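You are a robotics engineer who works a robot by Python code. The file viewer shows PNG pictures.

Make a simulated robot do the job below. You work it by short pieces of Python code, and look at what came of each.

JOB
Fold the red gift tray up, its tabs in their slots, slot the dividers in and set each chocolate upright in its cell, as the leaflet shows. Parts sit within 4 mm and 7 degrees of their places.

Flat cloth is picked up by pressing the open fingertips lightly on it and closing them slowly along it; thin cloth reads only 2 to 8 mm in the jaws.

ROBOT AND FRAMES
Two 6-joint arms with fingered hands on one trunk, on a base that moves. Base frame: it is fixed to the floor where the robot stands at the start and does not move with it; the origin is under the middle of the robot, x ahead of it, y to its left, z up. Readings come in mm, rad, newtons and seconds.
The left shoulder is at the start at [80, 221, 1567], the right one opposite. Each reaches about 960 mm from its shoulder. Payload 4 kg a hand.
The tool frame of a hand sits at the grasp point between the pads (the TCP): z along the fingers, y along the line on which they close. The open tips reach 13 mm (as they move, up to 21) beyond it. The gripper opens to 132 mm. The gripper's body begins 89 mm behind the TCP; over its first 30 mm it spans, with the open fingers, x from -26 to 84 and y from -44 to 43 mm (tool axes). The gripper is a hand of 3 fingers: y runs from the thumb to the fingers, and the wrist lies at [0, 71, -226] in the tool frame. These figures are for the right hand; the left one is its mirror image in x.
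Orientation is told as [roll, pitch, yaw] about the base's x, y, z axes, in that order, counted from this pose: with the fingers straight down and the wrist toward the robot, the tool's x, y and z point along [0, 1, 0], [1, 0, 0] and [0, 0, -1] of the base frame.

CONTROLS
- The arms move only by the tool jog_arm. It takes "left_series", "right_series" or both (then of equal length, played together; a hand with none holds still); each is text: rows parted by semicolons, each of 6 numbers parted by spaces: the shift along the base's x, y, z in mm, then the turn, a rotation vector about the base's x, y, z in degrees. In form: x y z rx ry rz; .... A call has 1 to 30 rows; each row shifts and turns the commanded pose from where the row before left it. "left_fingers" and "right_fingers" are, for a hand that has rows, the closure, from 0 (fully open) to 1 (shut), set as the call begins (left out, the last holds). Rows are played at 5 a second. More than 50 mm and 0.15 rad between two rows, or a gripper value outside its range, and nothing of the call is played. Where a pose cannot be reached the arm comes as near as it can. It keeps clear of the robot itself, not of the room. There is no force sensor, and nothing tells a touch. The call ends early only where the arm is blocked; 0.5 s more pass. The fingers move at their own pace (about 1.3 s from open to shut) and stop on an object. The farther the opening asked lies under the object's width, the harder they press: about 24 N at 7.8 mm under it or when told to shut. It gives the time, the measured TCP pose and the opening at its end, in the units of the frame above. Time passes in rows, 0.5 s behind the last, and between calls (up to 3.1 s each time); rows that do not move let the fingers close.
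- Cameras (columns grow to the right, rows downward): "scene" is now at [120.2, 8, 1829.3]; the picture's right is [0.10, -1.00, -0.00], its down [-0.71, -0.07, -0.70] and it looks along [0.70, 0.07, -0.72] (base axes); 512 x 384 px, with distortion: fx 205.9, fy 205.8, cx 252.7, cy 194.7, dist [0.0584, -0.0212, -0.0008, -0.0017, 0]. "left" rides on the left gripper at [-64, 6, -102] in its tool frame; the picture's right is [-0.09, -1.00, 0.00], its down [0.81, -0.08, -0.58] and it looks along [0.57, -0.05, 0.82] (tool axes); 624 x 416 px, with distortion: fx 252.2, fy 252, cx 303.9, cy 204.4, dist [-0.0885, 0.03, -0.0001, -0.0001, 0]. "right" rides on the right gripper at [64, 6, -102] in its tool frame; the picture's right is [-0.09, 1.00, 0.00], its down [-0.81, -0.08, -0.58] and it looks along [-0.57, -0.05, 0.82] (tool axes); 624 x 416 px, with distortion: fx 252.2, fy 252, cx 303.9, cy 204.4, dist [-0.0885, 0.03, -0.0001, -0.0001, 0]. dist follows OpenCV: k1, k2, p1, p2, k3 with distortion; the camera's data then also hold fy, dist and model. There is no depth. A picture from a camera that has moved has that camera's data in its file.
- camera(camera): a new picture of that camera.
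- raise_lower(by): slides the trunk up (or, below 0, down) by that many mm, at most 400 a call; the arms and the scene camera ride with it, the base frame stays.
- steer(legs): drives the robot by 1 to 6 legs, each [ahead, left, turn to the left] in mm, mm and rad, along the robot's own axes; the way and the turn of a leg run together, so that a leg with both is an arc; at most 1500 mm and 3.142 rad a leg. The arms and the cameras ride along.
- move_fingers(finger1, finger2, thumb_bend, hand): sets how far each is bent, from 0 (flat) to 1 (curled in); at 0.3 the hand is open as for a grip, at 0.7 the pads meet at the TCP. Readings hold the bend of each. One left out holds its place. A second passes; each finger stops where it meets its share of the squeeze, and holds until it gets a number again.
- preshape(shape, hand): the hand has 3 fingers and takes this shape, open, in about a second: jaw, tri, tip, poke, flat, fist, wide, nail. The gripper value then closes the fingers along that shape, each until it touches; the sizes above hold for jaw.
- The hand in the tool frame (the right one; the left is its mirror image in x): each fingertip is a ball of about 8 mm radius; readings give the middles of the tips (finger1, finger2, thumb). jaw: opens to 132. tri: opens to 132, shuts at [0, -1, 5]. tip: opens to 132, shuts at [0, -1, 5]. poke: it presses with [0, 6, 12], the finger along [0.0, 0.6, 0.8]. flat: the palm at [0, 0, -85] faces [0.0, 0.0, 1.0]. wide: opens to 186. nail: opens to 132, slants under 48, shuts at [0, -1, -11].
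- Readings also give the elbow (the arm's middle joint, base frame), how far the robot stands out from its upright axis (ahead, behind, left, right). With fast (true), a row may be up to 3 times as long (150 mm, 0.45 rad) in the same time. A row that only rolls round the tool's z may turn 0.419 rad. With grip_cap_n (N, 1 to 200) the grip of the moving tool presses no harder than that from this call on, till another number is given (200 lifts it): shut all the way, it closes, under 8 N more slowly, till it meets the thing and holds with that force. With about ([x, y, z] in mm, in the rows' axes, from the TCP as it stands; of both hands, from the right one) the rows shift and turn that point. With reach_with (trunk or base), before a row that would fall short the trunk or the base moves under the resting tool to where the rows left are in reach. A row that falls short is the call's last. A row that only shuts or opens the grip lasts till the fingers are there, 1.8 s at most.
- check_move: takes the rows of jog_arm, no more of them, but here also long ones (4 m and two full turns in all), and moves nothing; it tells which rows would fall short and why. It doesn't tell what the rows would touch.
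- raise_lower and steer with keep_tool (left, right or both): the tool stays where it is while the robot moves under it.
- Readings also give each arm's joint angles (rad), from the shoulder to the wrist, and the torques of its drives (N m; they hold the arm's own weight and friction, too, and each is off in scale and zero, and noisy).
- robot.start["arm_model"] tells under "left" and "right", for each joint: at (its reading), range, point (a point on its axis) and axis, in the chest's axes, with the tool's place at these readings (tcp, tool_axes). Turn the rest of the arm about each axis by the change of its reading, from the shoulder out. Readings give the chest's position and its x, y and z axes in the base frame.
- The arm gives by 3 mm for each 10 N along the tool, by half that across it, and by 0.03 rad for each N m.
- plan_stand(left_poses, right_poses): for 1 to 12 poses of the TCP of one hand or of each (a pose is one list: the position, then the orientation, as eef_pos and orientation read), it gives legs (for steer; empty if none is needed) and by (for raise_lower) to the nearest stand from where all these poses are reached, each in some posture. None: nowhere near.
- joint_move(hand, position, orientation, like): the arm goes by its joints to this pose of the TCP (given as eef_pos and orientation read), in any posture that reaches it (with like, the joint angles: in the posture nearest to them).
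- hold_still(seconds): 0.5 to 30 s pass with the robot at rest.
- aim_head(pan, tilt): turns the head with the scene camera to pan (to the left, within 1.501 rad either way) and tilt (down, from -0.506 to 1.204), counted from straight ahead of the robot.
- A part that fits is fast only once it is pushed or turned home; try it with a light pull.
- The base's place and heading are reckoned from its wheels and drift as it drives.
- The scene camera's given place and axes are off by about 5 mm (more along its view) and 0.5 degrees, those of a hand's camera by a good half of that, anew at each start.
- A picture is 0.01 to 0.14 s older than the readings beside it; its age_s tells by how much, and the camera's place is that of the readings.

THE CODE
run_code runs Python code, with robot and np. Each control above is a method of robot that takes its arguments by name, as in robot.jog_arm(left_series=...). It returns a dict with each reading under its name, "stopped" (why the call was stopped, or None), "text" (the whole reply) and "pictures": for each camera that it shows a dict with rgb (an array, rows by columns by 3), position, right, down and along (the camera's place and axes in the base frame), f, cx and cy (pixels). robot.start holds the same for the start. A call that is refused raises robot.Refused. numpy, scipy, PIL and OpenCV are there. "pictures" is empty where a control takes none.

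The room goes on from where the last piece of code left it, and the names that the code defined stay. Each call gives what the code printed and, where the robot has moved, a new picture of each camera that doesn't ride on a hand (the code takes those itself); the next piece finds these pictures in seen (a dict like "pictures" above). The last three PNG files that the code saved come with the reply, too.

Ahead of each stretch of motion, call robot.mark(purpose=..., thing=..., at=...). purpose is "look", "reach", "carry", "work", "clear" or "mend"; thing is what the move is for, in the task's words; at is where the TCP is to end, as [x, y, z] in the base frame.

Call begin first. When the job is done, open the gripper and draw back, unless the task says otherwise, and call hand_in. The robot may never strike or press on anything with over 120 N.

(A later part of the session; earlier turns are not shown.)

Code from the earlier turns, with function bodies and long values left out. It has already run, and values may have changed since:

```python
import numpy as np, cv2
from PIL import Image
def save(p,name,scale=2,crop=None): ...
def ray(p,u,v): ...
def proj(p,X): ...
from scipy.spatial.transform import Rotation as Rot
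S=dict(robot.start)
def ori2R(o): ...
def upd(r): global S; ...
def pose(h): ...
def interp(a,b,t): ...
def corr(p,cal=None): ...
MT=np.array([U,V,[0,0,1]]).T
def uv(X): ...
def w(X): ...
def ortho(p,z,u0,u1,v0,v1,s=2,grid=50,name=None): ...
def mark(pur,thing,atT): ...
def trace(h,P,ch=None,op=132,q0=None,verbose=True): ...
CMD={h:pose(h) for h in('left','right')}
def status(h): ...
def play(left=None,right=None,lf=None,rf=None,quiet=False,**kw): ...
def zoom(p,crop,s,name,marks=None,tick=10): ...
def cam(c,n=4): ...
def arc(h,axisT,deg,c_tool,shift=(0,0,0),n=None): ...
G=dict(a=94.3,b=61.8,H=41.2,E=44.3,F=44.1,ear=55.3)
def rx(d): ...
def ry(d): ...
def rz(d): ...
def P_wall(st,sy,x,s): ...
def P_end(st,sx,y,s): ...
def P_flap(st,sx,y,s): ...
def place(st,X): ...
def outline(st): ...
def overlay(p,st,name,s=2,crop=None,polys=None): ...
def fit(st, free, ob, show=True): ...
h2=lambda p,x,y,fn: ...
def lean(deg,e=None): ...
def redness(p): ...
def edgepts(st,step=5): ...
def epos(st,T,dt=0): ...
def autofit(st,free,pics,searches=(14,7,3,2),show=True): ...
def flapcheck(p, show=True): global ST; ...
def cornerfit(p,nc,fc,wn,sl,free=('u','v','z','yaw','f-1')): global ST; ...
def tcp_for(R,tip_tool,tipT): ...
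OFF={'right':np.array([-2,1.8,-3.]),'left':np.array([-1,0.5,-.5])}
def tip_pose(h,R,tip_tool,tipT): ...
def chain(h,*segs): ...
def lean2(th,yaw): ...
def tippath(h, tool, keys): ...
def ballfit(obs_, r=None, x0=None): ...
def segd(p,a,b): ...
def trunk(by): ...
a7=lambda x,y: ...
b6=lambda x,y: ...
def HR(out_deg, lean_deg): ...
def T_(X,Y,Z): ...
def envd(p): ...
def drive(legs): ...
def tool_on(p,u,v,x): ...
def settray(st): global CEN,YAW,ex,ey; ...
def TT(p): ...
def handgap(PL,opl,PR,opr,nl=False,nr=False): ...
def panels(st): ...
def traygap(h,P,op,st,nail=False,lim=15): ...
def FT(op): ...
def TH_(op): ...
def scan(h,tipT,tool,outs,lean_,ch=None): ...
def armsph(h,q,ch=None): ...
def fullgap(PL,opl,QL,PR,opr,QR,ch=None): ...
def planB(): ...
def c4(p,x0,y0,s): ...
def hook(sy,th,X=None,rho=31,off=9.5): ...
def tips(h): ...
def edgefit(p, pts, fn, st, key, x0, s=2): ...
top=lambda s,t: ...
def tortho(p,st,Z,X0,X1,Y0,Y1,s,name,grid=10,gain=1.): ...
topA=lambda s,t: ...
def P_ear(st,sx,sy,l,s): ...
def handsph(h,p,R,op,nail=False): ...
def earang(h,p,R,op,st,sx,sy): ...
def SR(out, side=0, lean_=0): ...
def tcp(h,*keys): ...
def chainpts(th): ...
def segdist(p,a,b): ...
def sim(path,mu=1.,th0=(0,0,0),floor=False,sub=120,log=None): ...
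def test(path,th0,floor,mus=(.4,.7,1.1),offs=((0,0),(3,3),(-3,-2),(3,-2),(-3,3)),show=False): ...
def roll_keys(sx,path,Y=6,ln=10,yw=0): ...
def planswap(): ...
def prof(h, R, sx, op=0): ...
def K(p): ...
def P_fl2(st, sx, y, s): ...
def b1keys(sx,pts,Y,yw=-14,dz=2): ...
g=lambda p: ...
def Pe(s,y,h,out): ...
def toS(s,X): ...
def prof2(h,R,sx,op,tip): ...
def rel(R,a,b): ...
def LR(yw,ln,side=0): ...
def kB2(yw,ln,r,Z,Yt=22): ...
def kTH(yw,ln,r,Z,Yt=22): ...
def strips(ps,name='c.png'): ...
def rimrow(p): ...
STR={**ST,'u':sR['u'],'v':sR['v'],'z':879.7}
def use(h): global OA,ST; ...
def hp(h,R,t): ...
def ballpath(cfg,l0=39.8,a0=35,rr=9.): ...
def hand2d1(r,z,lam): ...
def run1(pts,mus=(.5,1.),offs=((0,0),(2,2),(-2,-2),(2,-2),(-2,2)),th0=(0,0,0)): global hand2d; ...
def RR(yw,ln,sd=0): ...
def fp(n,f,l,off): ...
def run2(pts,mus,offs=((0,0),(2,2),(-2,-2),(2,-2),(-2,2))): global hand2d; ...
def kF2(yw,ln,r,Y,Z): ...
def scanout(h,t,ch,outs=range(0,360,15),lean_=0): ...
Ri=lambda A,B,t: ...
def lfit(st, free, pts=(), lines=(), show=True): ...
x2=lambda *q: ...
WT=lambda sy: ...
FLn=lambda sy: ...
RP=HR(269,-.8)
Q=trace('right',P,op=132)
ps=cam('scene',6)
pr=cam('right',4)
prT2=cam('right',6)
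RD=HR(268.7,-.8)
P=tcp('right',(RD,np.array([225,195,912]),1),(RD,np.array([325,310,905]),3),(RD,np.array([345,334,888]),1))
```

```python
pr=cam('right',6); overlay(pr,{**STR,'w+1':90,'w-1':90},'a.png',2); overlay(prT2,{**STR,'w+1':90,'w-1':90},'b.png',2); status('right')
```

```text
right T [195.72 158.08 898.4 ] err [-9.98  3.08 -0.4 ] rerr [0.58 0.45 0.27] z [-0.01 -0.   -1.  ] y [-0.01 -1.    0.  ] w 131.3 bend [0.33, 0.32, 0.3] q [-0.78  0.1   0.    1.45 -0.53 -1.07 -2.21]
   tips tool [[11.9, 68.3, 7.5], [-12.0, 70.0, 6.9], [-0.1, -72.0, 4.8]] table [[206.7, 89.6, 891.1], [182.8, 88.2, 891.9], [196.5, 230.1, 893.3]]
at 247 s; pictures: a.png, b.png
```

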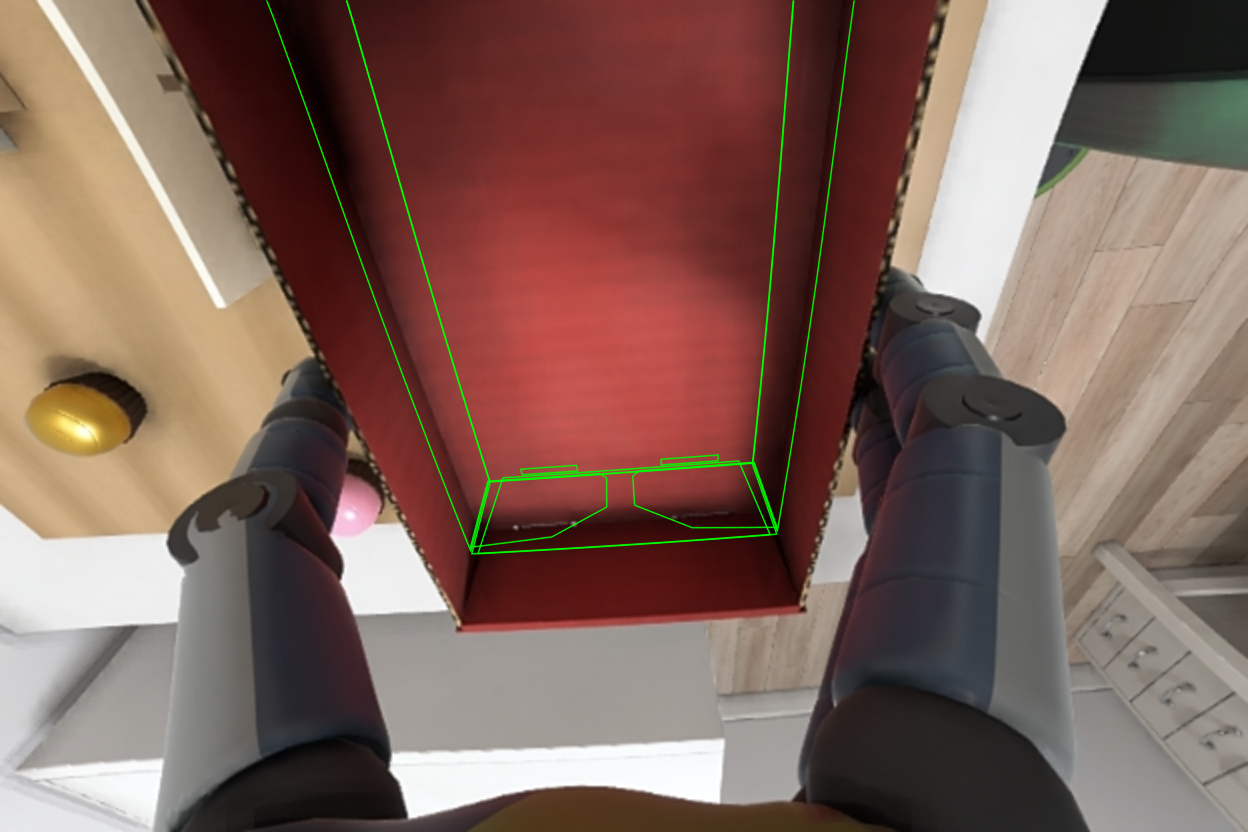

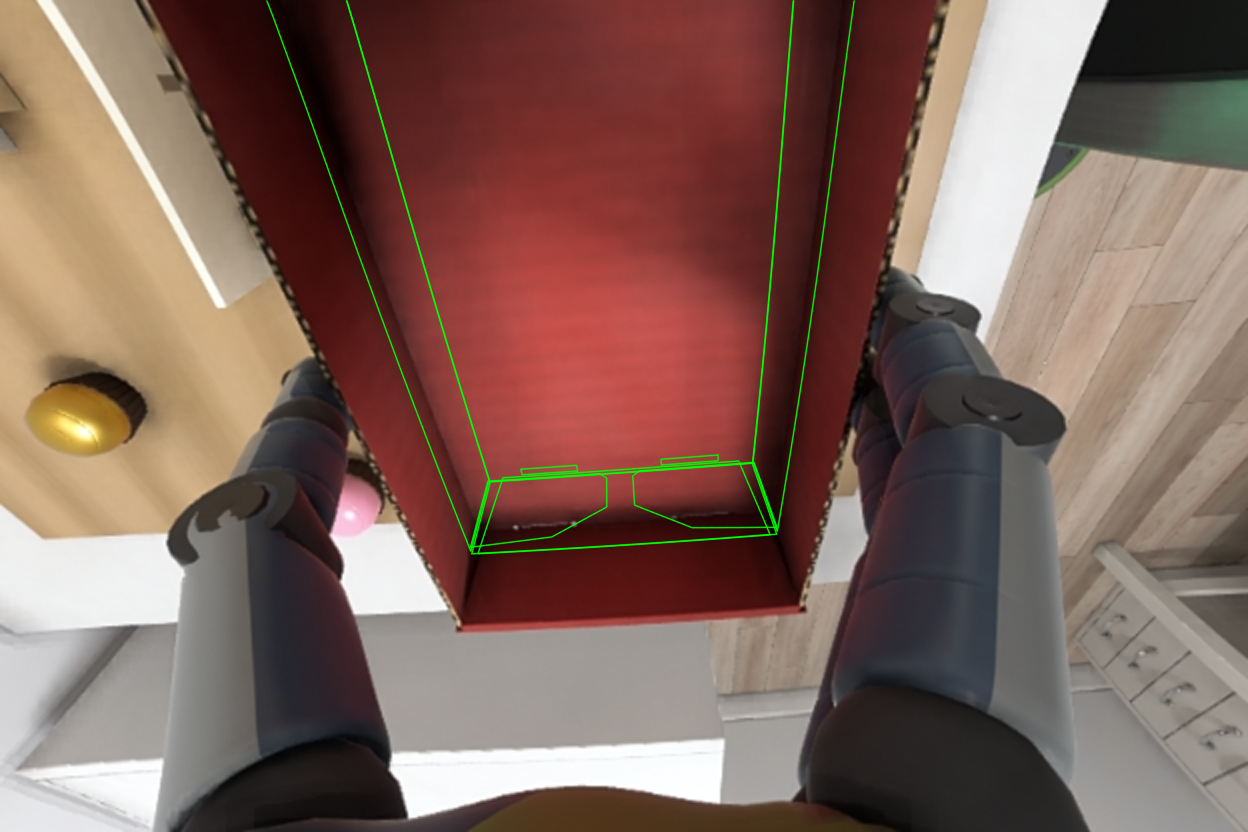

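```python
mark('mend','gift tray, which stayed in the hand',[196,158,863])
P=tcp('right',(RP,np.array([195.6,158,876.]),1),(RP,np.array([195.6,158,867.]),1),(RP,np.array([195.6,158,862.5]),1))
play(right=P)
r=upd(robot.move_fingers(finger1=.22,finger2=.22,thumb_bend=.22,hand='right')); status('right')
pr=cam('right',4); overlay(pr,{**STR,'w+1':90,'w-1':90},'a.png',2)
```

```text
right T [193.25 158.2  861.9 ] err [-12.05   4.2    0.6 ] rerr [0.81 0.39 0.27] z [-0.01  0.   -1.  ] y [-0.01 -1.    0.  ] w 131.0 bend [0.33, 0.33, 0.3] q [-0.78  0.13  0.    1.31 -0.57 -0.98 -2.14]
   tips tool [[11.9, 68.3, 7.5], [-12.6, 68.4, 7.1], [-0.1, -72.0, 4.8]] table [[204.2, 89.8, 854.3], [179.7, 90.0, 854.9], [194.0, 230.2, 857.1]]
right T [192.79 158.63 861.7 ] err [-12.51   4.63   0.4 ] rerr [0.63 0.39 0.44] z [-0.01 -0.   -1.  ] y [-0.01 -1.    0.  ] w 151.7 bend [0.22, 0.22, 0.15] q [-0.78  0.13  0.    1.31 -0.57 -0.98 -2.14]
   tips tool [[11.9, 83.1, 1.9], [-11.9, 81.6, 0.5], [0.2, -84.3, 0.0]] table [[203.9, 75.4, 860.0], [180.1, 77.1, 861.5], [193.8, 242.9, 861.4]]
at 249 s; pictures: scene, a.png
```

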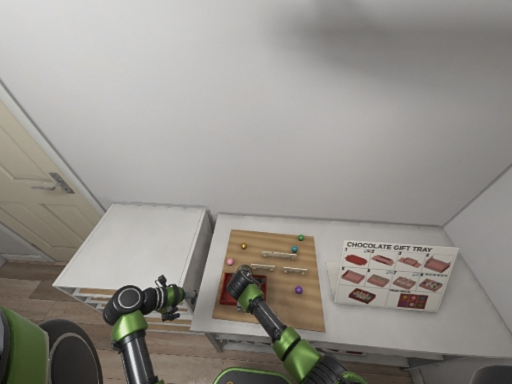

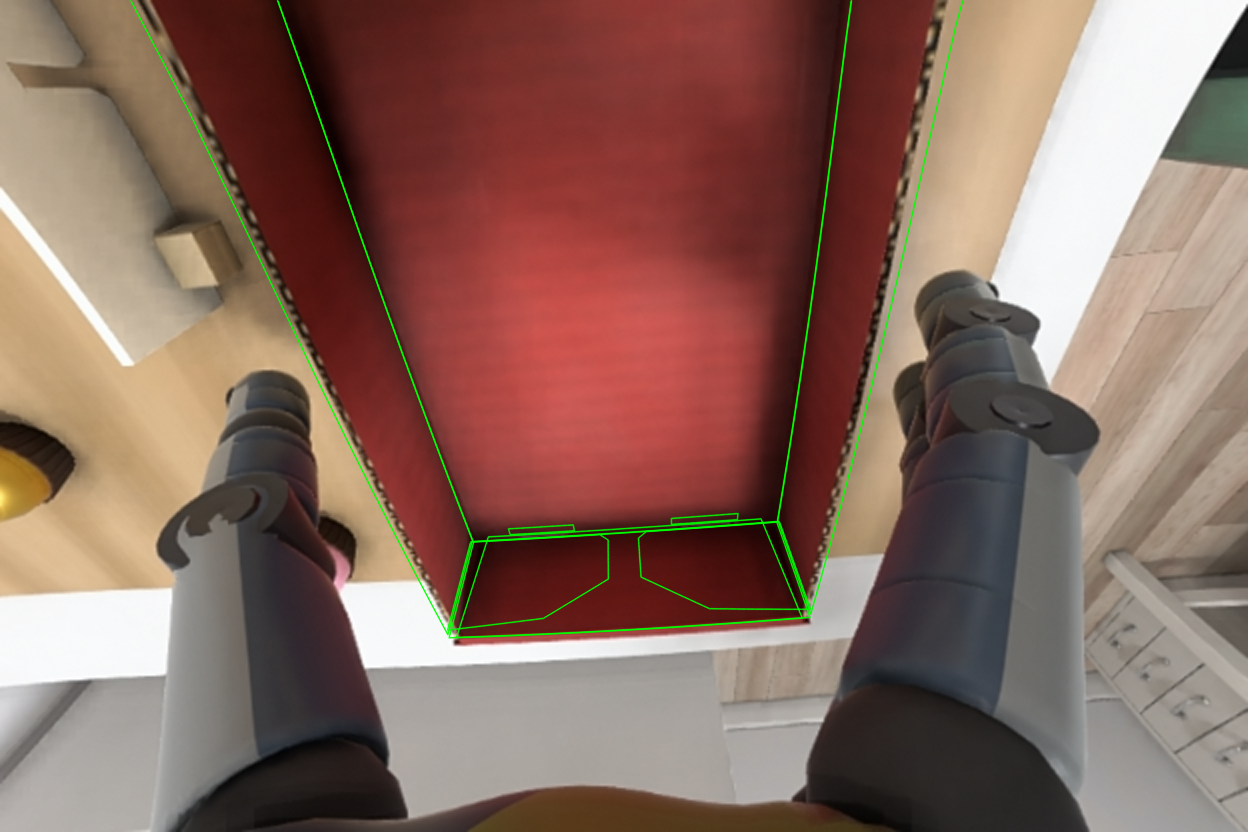

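```python
prT1=pr; OFF['right']=np.array([-11.,4.0,.5])
mark('clear','gift tray',[196,160,900])
P=tcp('right',(RP,np.array([194.5,158,876]),1),(RP,np.array([197,161,902]),1))
play(right=P)
prT2=cam('right',6)
q=proj(corr(prT2),w(place(STR,[[-97,61,42]])))[0]; print(q)
overlay(prT2,{**STR,'u':193,'w+1':91,'w-1':91},'a.png',2)
```

```text
right T [198.49 160.3  901.4 ] err [-9.51  3.3  -0.1 ] rerr [0.63 0.39 0.44] z [-0.01 -0.   -1.  ] y [-0.01 -1.    0.  ] w 151.5 bend [0.22, 0.22, 0.17] q [-0.77  0.1   0.    1.46 -0.53 -1.07 -2.23]
   tips tool [[11.9, 83.1, 1.9], [-11.9, 81.6, 0.5], [0.2, -84.3, 0.0]] table [[209.6, 77.1, 899.7], [185.8, 78.8, 901.2], [199.5, 244.6, 901.1]]
[241.13 275.12]
at 250 s; pictures: scene, a.png
```

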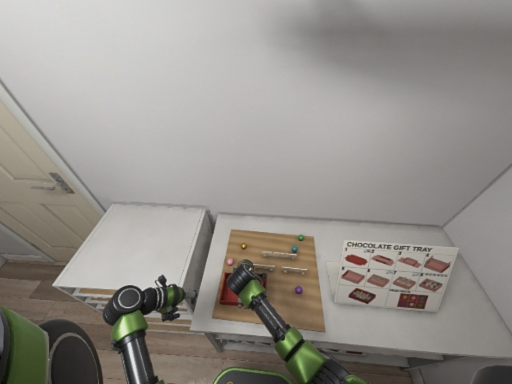

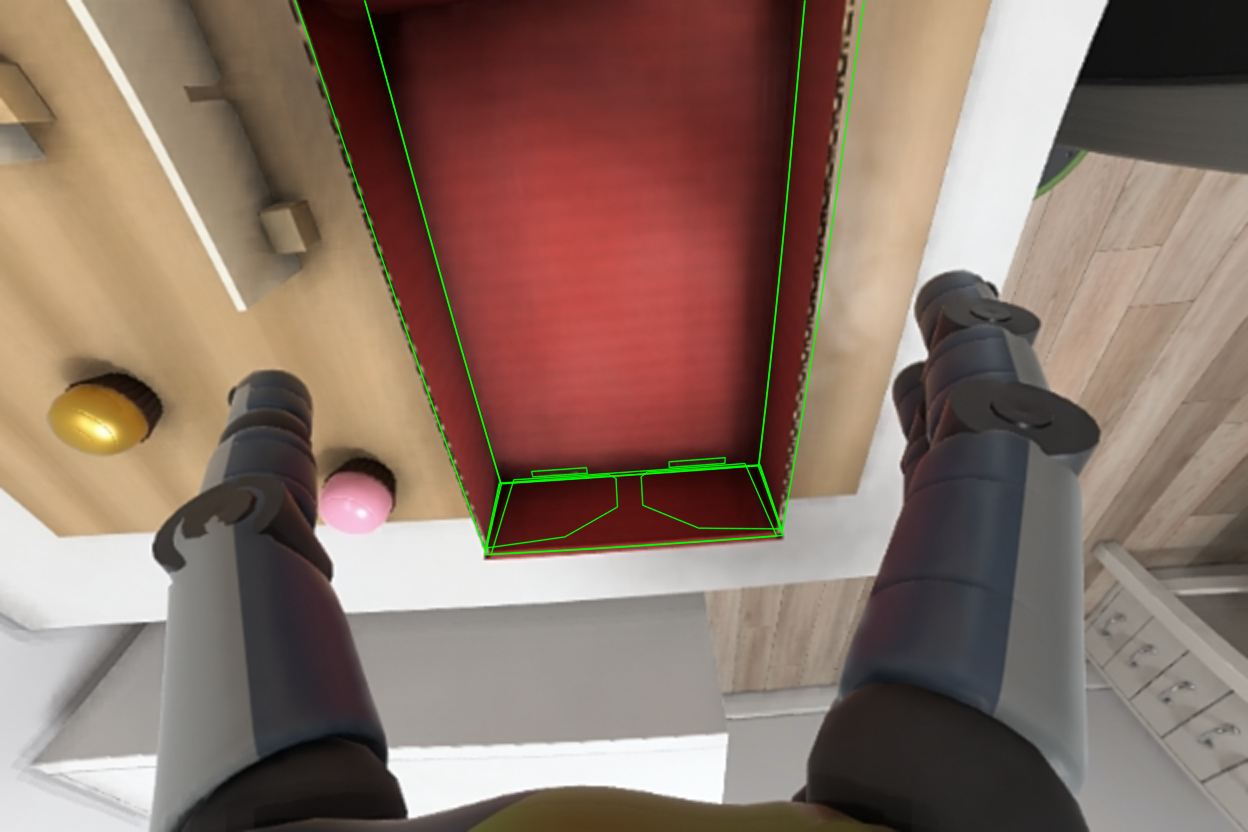

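```python
def sub(P,step=48.5,ang=8.3):
    out=[P[0]]
    for a,b in zip(P[:-1],P[1:]):
        n=int(max(1,np.ceil(np.linalg.norm(b[0]-a[0])/step),np.ceil(np.degrees(Rot.from_matrix(b[1]@a[1].T).magnitude())/ang)))
        out+=[interp(a,b,t) for t in np.linspace(0,1,n+1)[1:]]
    return out
OFF['right']=np.array([-10.,3.5,.5]); RD=HR(268.5,-.7)
P=sub(tcp('right',(RD,np.array([225,195,906]),1),(RD,np.array([318,302,900]),3),(RD,np.array([345,333,890]),1)))
mark('reach','long divider',[346,335,856]); play(right=P,rf=1-28/132)
prD=cam('right',8); save(prD,'a.png',2); ortho(prD,860,200,480,230,400,4,20,'b.png')
```

```text
right T [345.64 333.05 886.1 ] err [-9.36  3.55 -3.4 ] rerr [0.77 0.5  0.37] z [-0.01  0.   -1.  ] y [-0.02 -1.   -0.  ] w 37.7 bend [0.58, 0.59, 0.58] q [-0.3   0.34  0.    1.09 -0.28 -0.77 -2.7 ]
   tips tool [[12.7, 27.4, 4.6], [-12.4, 26.5, 5.0], [-0.1, -29.1, 3.8]] table [[357.8, 305.4, 881.4], [332.7, 306.8, 881.2], [346.1, 362.2, 882.3]]
at 252 s; pictures: scene, a.png, b.png
```

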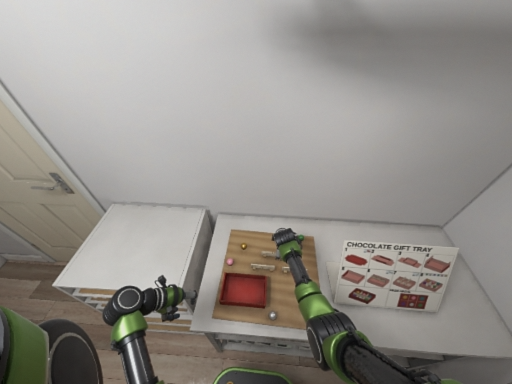

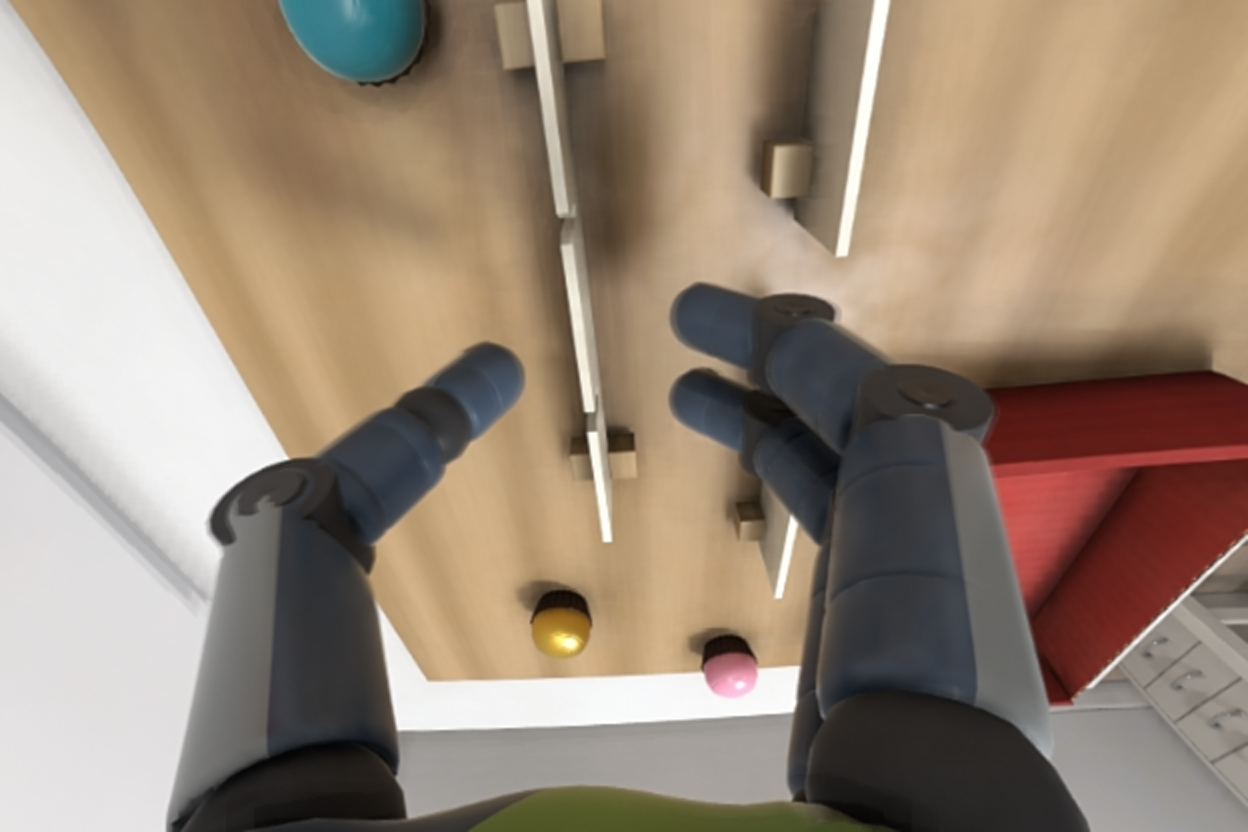

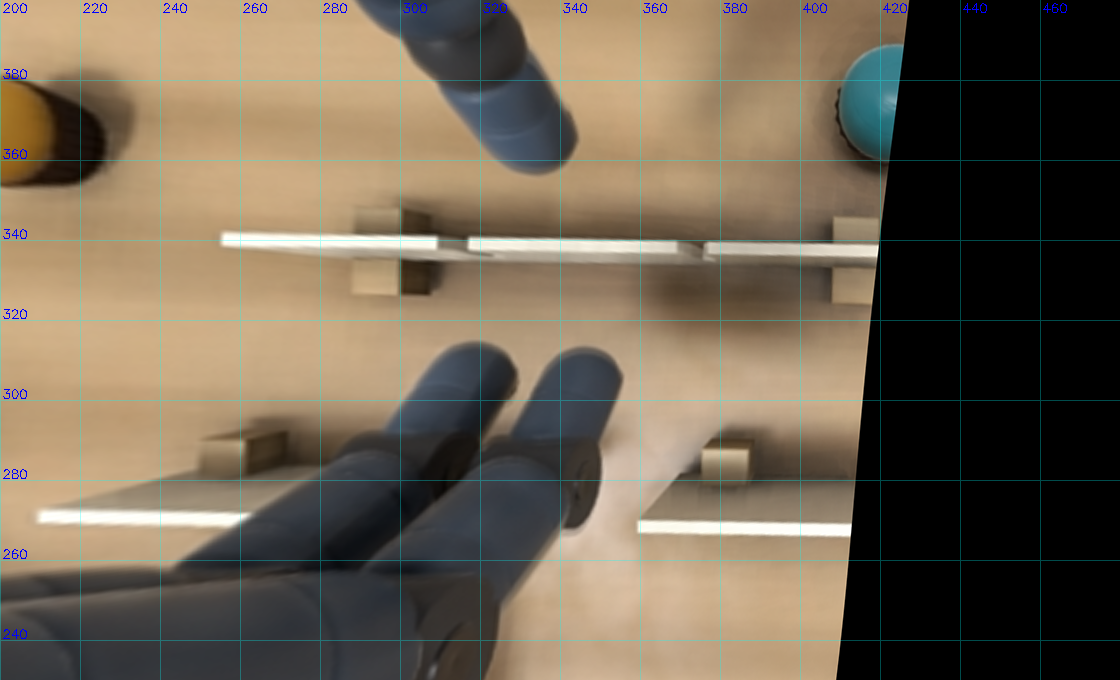

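```python
def tri2(*obs):
    A=np.zeros((3,3)); b=np.zeros(3); rs=[]
    for p,x,y in obs:
        o,d=ray(corr(p),x/2-.25,y/2-.25); d=d/np.linalg.norm(d); M=np.eye(3)-np.outer(d,d); A+=M; b+=M@o; rs.append((o,M))
    X=np.linalg.solve(A,b); return uv(X).round(2),np.round([np.linalg.norm(M@(X-o)) for o,M in rs],2)
print('short A top left',tri2((prT2,242,310),(prT1,128,363),(prD,779,598)),tri2((prT2,242,310),(prT1,128,363)))
zoom(prT1,(0,10,130,195),6,'a.png'); zoom(prD,(255,90,335,280),6,'b.png'); zoom(prT2,(30,0,170,165),6,'c.png')
r=cam('right',1); status('right')
```

```text
short A top left (array([209.56, 270.76, 860.37]), array([0.85, 0.62, 0.27])) (array([207.15, 276.72, 854.6 ]), array([0.01, 0.01]))
right T [345.64 333.05 886.1 ] err [-9.36  3.55 -3.4 ] rerr [0.77 0.5  0.37] z [-0.01  0.   -1.  ] y [-0.02 -1.   -0.  ] w 37.7 bend [0.58, 0.59, 0.58] q [-0.3   0.34  0.    1.09 -0.28 -0.77 -2.7 ]
   tips tool [[12.7, 27.4, 4.6], [-12.4, 26.5, 5.0], [-0.1, -29.1, 3.8]] table [[357.8, 305.4, 881.4], [332.7, 306.8, 881.2], [346.1, 362.2, 882.3]]
at 252 s; pictures: a.png, b.png, c.png
```

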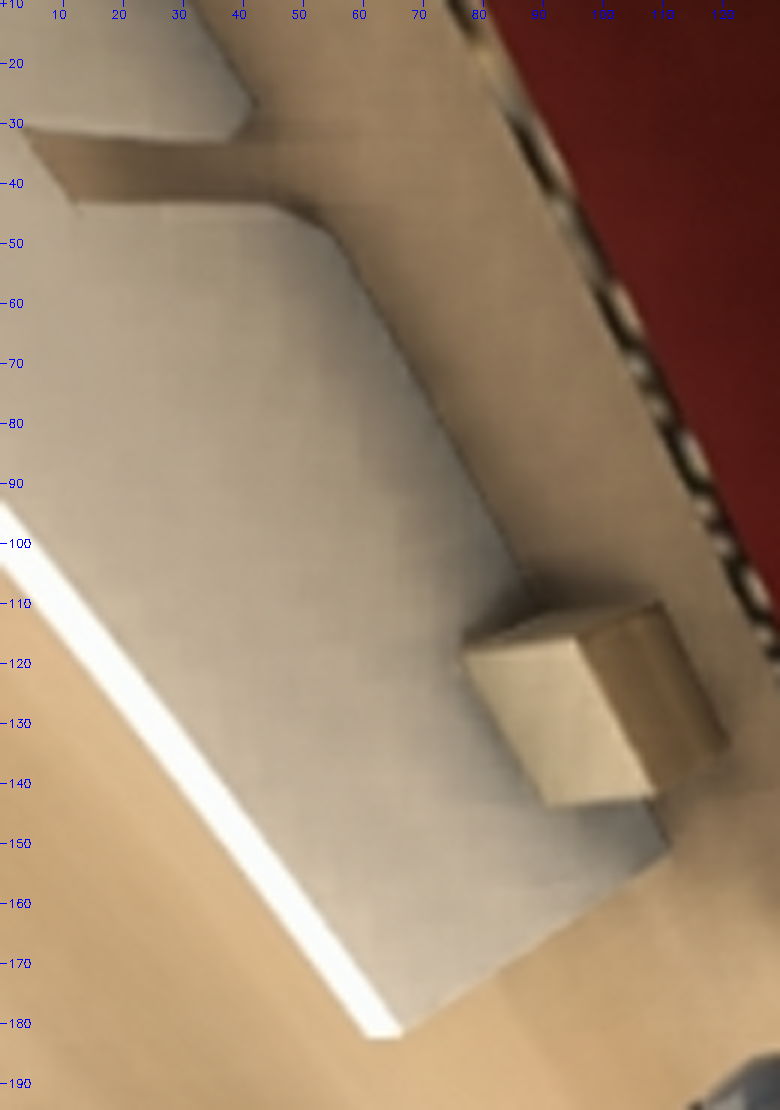

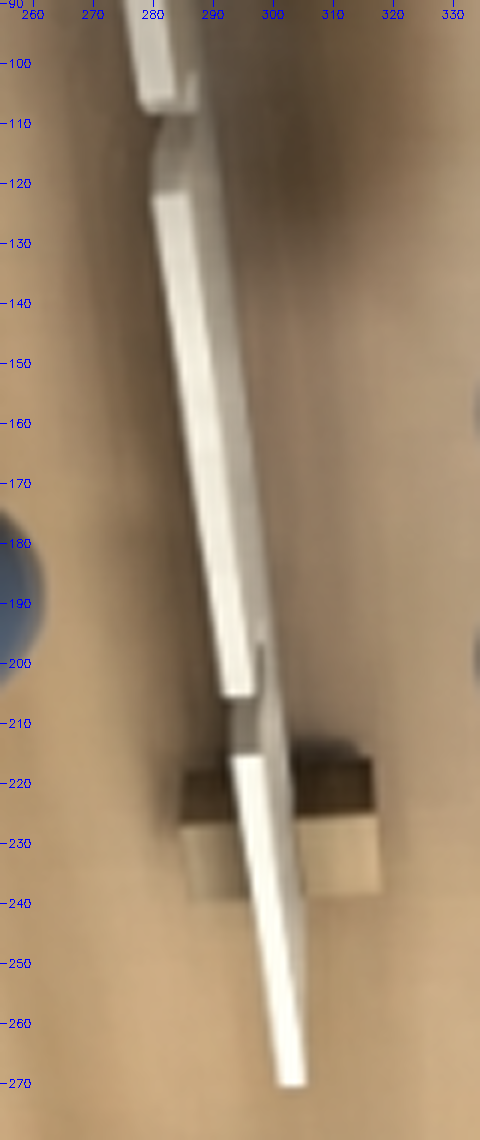

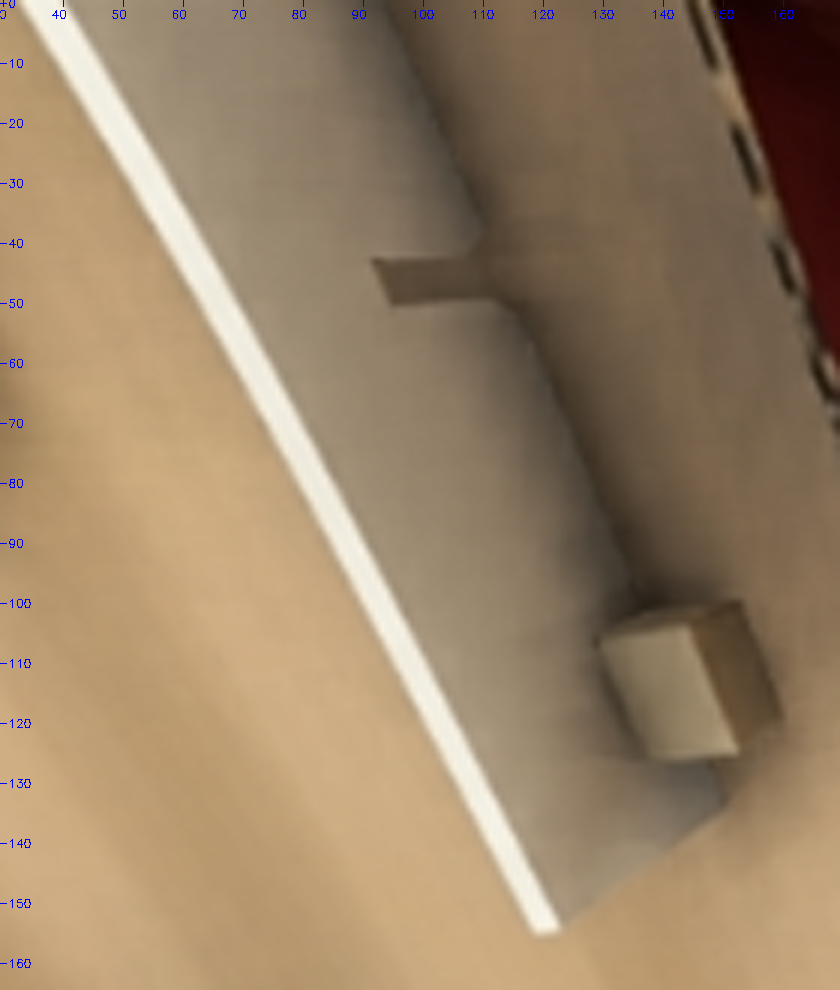

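```python
print(S['right_shape'])
def onplane(p,u,v,A,n):
    o,d=ray(corr(p),u,v); o=uv(o); d=MT.T@d; return o+d*((np.array(A)-o)@n)/(d@n)
def zp(x0,y0,s): return lambda x,y:(x0+(x+.5)/s-.5,y0+(y+.5)/s-.5)
Zv=np.array([0,0,1.]); nV=np.array([np.sin(np.radians(1)),np.cos(np.radians(1)),0])
f=zp(0,10,6)
for nm,q in dict(topL=(402,1034),botL=(672,850),slotTopR=(22,128),slotTopL=(75,203),flareR=(228,143),mouthR=(258,105),flareL=(272,203),mouthL=(335,235),blockTop=(548,808)).items():
    print(nm,onplane(prT1,*f(*q),[209.5,269.3,0],nV).round(1),end='; ')
print()
f=zp(255,90,6); L_={}
for nm,q in dict(end=(292,1085),s1a=(247,755),s1b=(238,696),s2a=(170,194),s2b=(158,108)).items():
    L_[nm]=onplane(prD,*f(*q),[0,0,860.3],Zv); print(nm,L_[nm].round(2))
print('far',onplane(prD,536/2-.25,2/2-.25,[0,0,860.3],Zv).round(2))
print('edges',[onplane(prD,*f(*q),[0,0,860.3],Zv).round(2) for q in((153,200),(188,200),(278,1080),(307,1080))])
print('bottom edge',[onplane(prD,*f(*q),[0,0,826],Zv).round(2) for q in((213,200),(262,570))])
print('B left end',onplane(prD,842/2-.25,256/2-.25,[0,0,860.3],Zv).round(2),onplane(prD,881/2-.25,4/2-.25,[0,0,860.3],Zv).round(2))
```

```text
jaw
topL [209.  269.3 859.8]; botL [209.1 269.3 824. ]; slotTopR [268.1 268.3 841.7]; slotTopL [264.2 268.3 841.8]; flareR [267.9 268.3 827.9]; mouthR [270.3 268.2 823.4]; flareL [264.2 268.3 827.4]; mouthL [262.1 268.4 823.6]; blockTop [218.1 269.1 835. ]; 
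end [255.84 340.32 860.3 ]
s1a [309.42 339.29 860.3 ]
s1b [317.16 339.24 860.3 ]
s2a [369.17 338.27 860.3 ]
s2b [376.28 338.18 860.3 ]
far [418.97 336.94 860.3 ]
edges [array([368.83, 339.77, 860.3 ]), array([368.5 , 336.85, 860.3 ]), array([256.99, 341.98, 860.3 ]), array([256.61, 338.32, 860.3 ])]
bottom edge [array([357.63, 337.88, 826.  ]), array([311.33, 338.16, 826.  ])]
B left end [359.41 268.35 860.3 ] [411.98 267.72 860.3 ]
at 252 s; pictures: none, as the robot has not moved
```

```python
OFF['right']=np.array([-9.4,3.5,-3.0]); RD=HR(268.5,-3.5)
P=tcp('right',(RD,np.array([343.2,338.1,872]),1),(RD,np.array([343,338.1,856]),1))
play(right=P)
pr=cam('right',3); print(ortho(pr,860.3,300,400,310,370,8,10,'a.png').shape)
```

```text
right T [342.93 340.01 855.  ] err [-9.47  5.41 -4.  ] rerr [0.98 0.03 0.37] z [-0.   -0.04 -1.  ] y [-0.02 -1.    0.04] w 29.3 bend [0.62, 0.62, 0.61] q [-0.29  0.43  0.    0.86 -0.29 -0.68 -2.67]
   tips tool [[11.8, 20.9, 5.3], [-11.7, 20.9, 5.2], [0.2, -22.2, 4.2]] table [[354.3, 318.7, 850.6], [330.8, 319.1, 850.7], [343.6, 362.0, 849.8]]
(480, 800, 3)
at 253 s; pictures: scene, a.png
```

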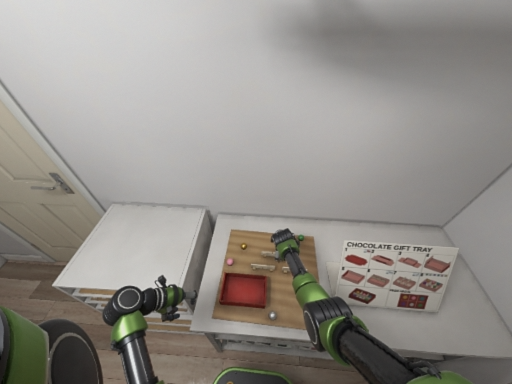

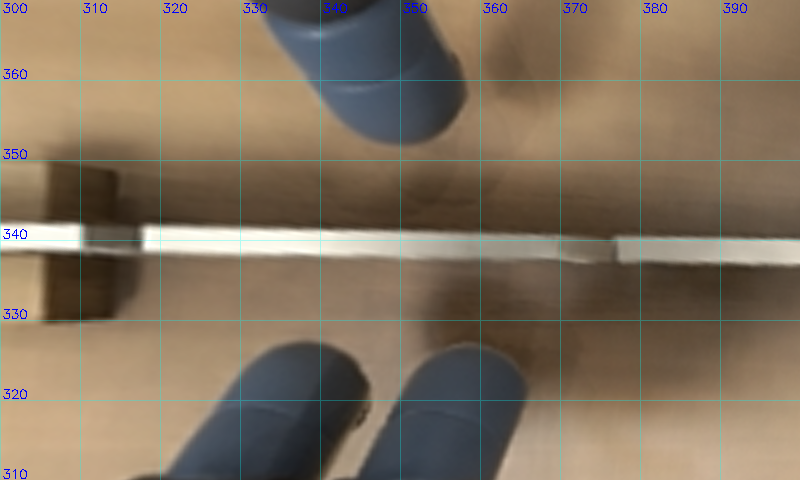

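```python
play(right=[CMD['right']]*2,rf=1,grip_cap_n=12)
prL0=cam('right',3)
OFF['right']=np.array([-9.5,5.0,-4.0])
P=tcp('right',(RD,np.array([343,339.6,863]),1),(RD,np.array([343,339.6,878]),1),(RD,np.array([340,336,908]),1))
mark('carry','long divider',[194,158,858]); play(right=P)
prL=cam('right',8); save(prL,'a.png',2); save(prL0,'b.png',2)
```

```text
right T [342.62 339.95 854.5 ] err [-9.78  5.35 -4.5 ] rerr [0.98 0.03 0.37] z [-0.   -0.04 -1.  ] y [-0.02 -1.    0.04] w 0.9 bend [0.71, 0.71, 0.69] q [-0.29  0.43  0.    0.86 -0.29 -0.68 -2.67]
   tips tool [[11.2, 6.9, 4.8], [-11.8, 6.6, 4.5], [0.2, -9.2, 3.2]] table [[353.7, 332.6, 850.0], [330.7, 333.4, 850.3], [343.0, 349.0, 850.9]]
right T [339.33 334.13 913.3 ] err [-10.17   3.13   1.3 ] rerr [1.04 0.15 0.36] z [-0.   -0.04 -1.  ] y [-0.02 -1.    0.04] w 0.9 bend [0.71, 0.71, 0.69] q [-0.3   0.36  0.    1.15 -0.24 -0.89 -2.73]
   tips tool [[11.2, 6.9, 4.8], [-12.6, 5.7, 4.9], [0.2, -9.2, 3.2]] table [[350.4, 326.8, 908.8], [326.6, 328.5, 908.7], [339.7, 343.2, 909.7]]
at 256 s; pictures: scene, a.png, b.png
```

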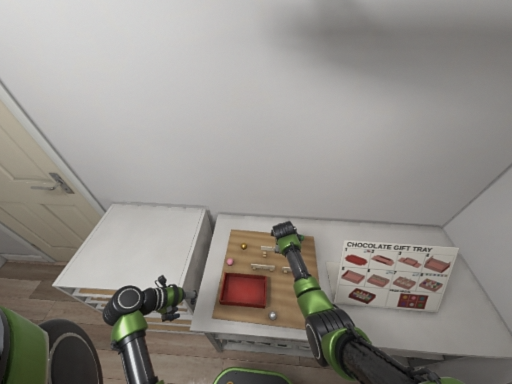

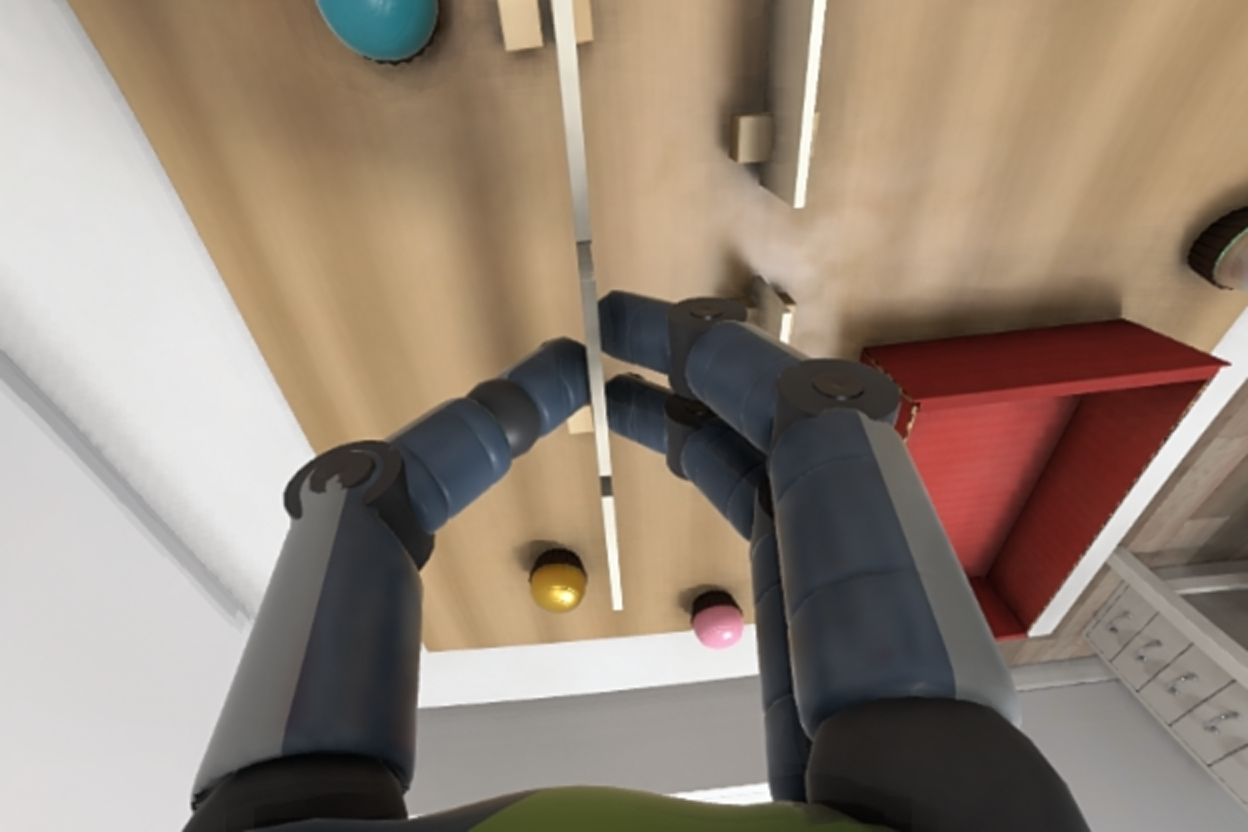

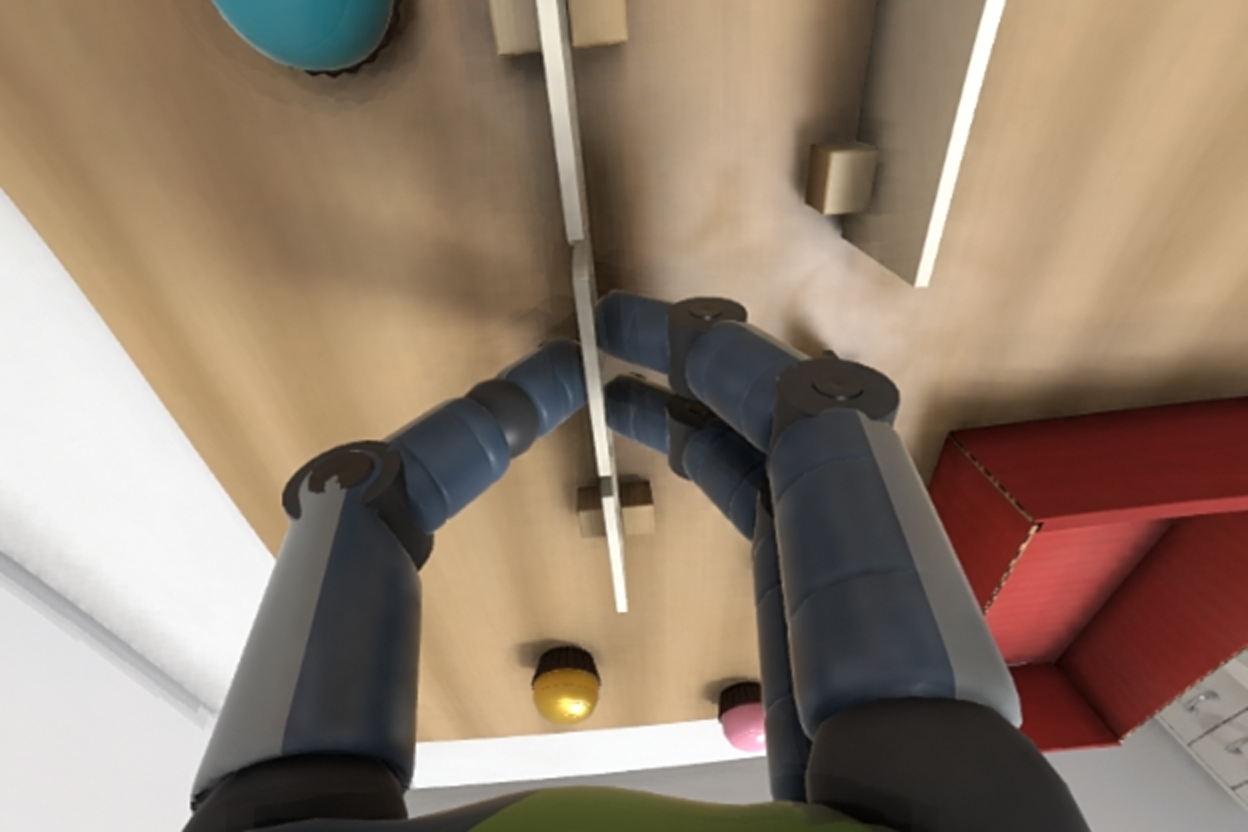

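```python
def totool(p,u,v,z):
    h=p['cam']; P0=np.array(p['S'][h+'_eef_pos']); R=ori2R(p['S'][h+'_orientation']); o,d=ray(corr(p),u,v); o=R.T@(o-P0); d=R.T@d; return (o+d*(z-o[2])/d[2]).round(2)
print('cam',totool(prL,300,200,-102))
a=cv2.resize(prL['rgb'][0:160,262:312],None,fx=7,fy=7,interpolation=cv2.INTER_CUBIC); b=cv2.resize(prL['rgb'][155:315,280:330],None,fx=7,fy=7,interpolation=cv2.INTER_CUBIC)
Image.fromarray(np.hstack([a,b])).save('a.png')
ztop=-(860.3-854.5)
for nm,q in dict(near=(563,4),s2b=(584,240),s1b=(605,477),s1a=(607,496),end=(617,609)).items(): print(nm,totool(prL,q[0]/2-.25,q[1]/2-.25,ztop))
pts=[h2(prT2,486,558,lambda s:P_end(s,-1,60.9,G['E'])+[-1,0,.5]),h2(prT2,783,539,lambda s:P_end(s,-1,-60.9,G['E'])+[-1,0,.5]),
     h2(prL,1230,363,lambda s:P_end(s,1,-60.9,G['E'])+[1,0,.5]),h2(prL,1121,318,lambda s:np.array([97.2,-61.2,-.5])),h2(prL,863,349,lambda s:np.array([97.2,61.2,-.5])),h2(prL,917,404,lambda s:P_end(s,1,60.9,G['E'])+[1,0,.5])]
lines=[(prT2,x2((297,15),(375,240),(440,425)),WT(1)),(prT2,x2((852,15),(824,220),(797,420)),WT(-1))]
s=lfit({**STR,'u':193},('u','v','z','yaw','w+1','w-1'),pts,lines); s1=lfit({**STR,'u':193,'z':825.6},('u','v','yaw','w+1','w-1'),pts[:2],lines); s2=lfit(s1,('u','v','yaw'),pts[2:])
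STR.update(s1); use('right'); overlay(prL,STR,'b.png',2)
```

```text
cam [  63.3     8.03 -102.  ]
near [70.44  2.2  -5.8 ]
s2b [34.51  1.26 -5.8 ]
s1b [-24.84  -0.38  -5.8 ]
s1a [-31.55  -0.48  -5.8 ]
end [-82.68  -1.92  -5.8 ]
{'u': 188.91, 'v': 158.87, 'z': 825.21, 'yaw': -0.03, 'w+1': 91.69, 'w-1': 91.13} res [ 1.2  1.4 -1.   0.5 -0.5  0.8  1.1 -0.3 -0.1 -1.1 -0.6 -1.2  0.1  0.1 -0.3  0.6 -0.4 -0.2]
{'u': 190.83, 'v': 158.29, 'yaw': -0.33, 'w+1': 90.88, 'w-1': 92.35} res [ 0.6  0.1 -0.6 -0.4 -0.3  0.2  0.1  0.2 -0.4  0.2]
{'u': 188.64, 'v': 158.42, 'yaw': 0.38} res [-0.   0.9  1.4 -0.3 -0.3 -0.2 -0.8 -0.1]
at 256 s; pictures: a.png, b.png
```

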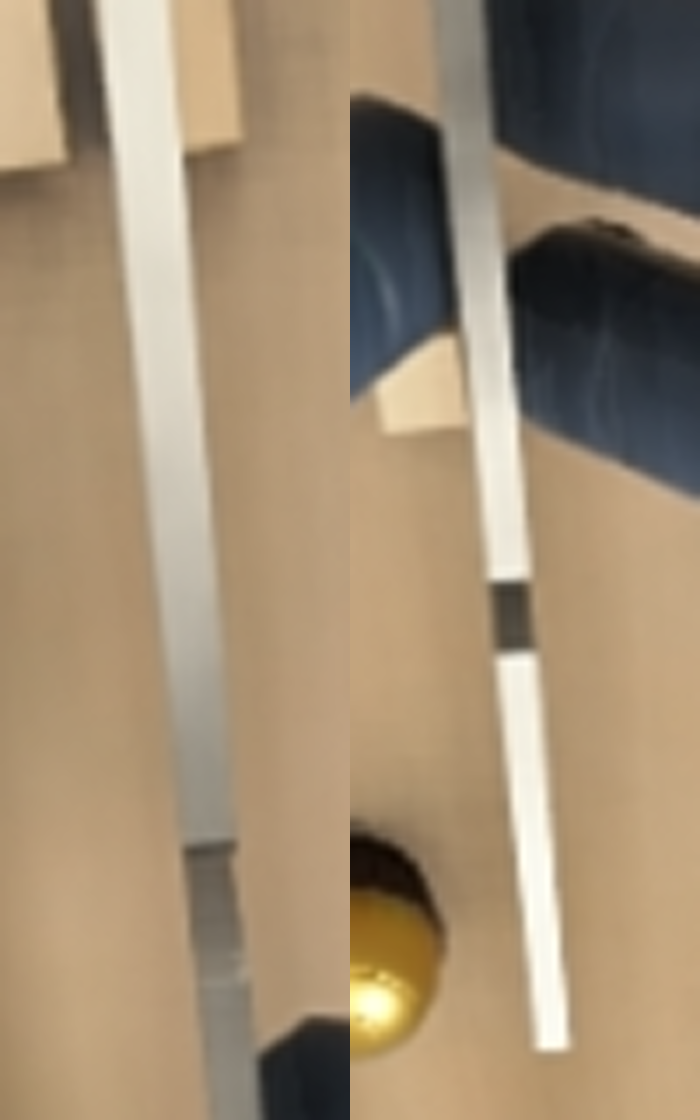

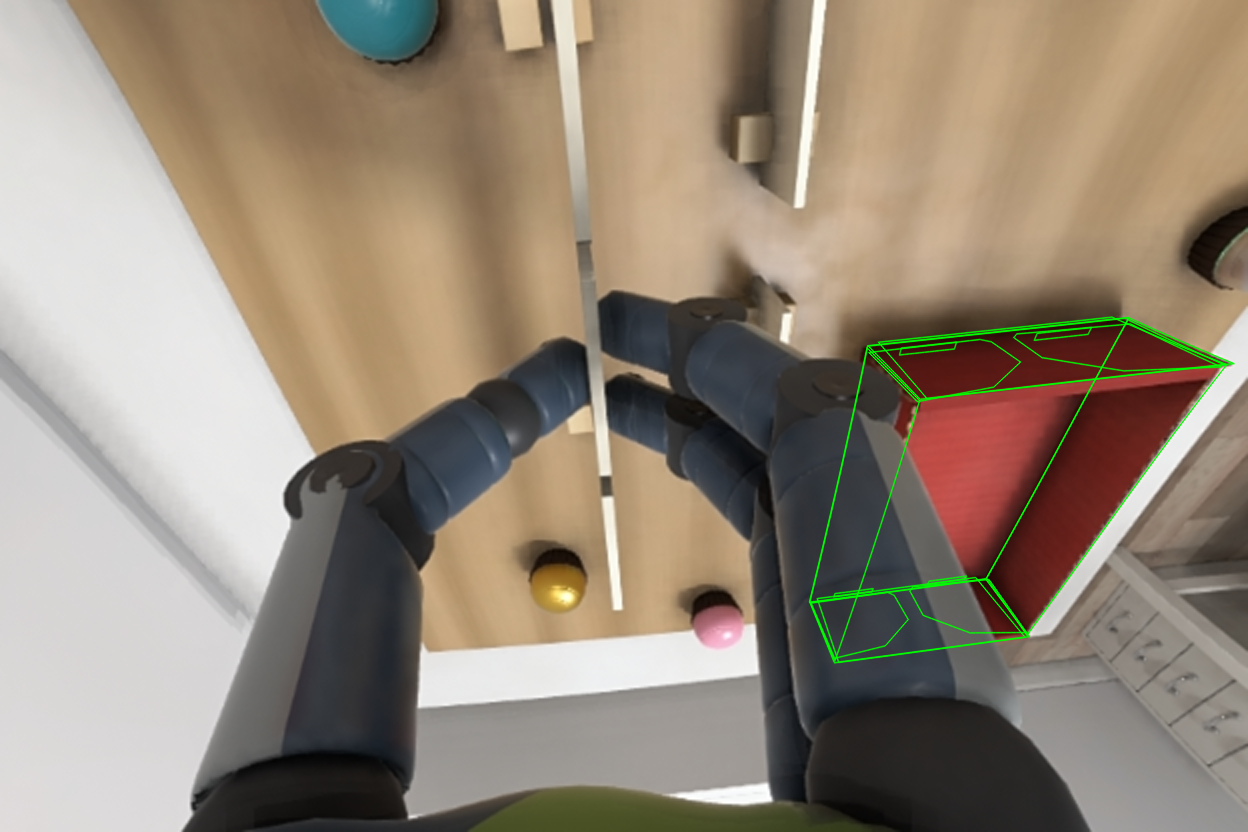

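```python
OFF['right']=np.array([-10.3,4.0,-0.5]); RD=HR(271,-4.1)
P=sub(tcp('right',(Ri(CMD['right'][1],RD,.6),np.array([280,245,918]),3),(RD,np.array([214,166,913]),3)))
play(right=P)
prH=cam('right',8); overlay(prH,STR,'a.png',2); save(prH,'b.png',2)
```

```text
right T [214.16 165.65 915.6 ] err [-10.14   3.65   2.1 ] rerr [1.12 0.13 0.04] z [-0.   -0.05 -1.  ] y [ 0.02 -1.    0.05] w 0.9 bend [0.71, 0.71, 0.69] q [-0.71  0.1   0.    1.51 -0.43 -1.11 -2.36]
   tips tool [[11.2, 6.9, 4.8], [-12.6, 5.7, 4.9], [0.2, -9.2, 3.2]] table [[225.5, 158.7, 911.1], [201.7, 159.5, 911.0], [214.2, 174.7, 911.9]]
at 258 s; pictures: scene, a.png, b.png
```

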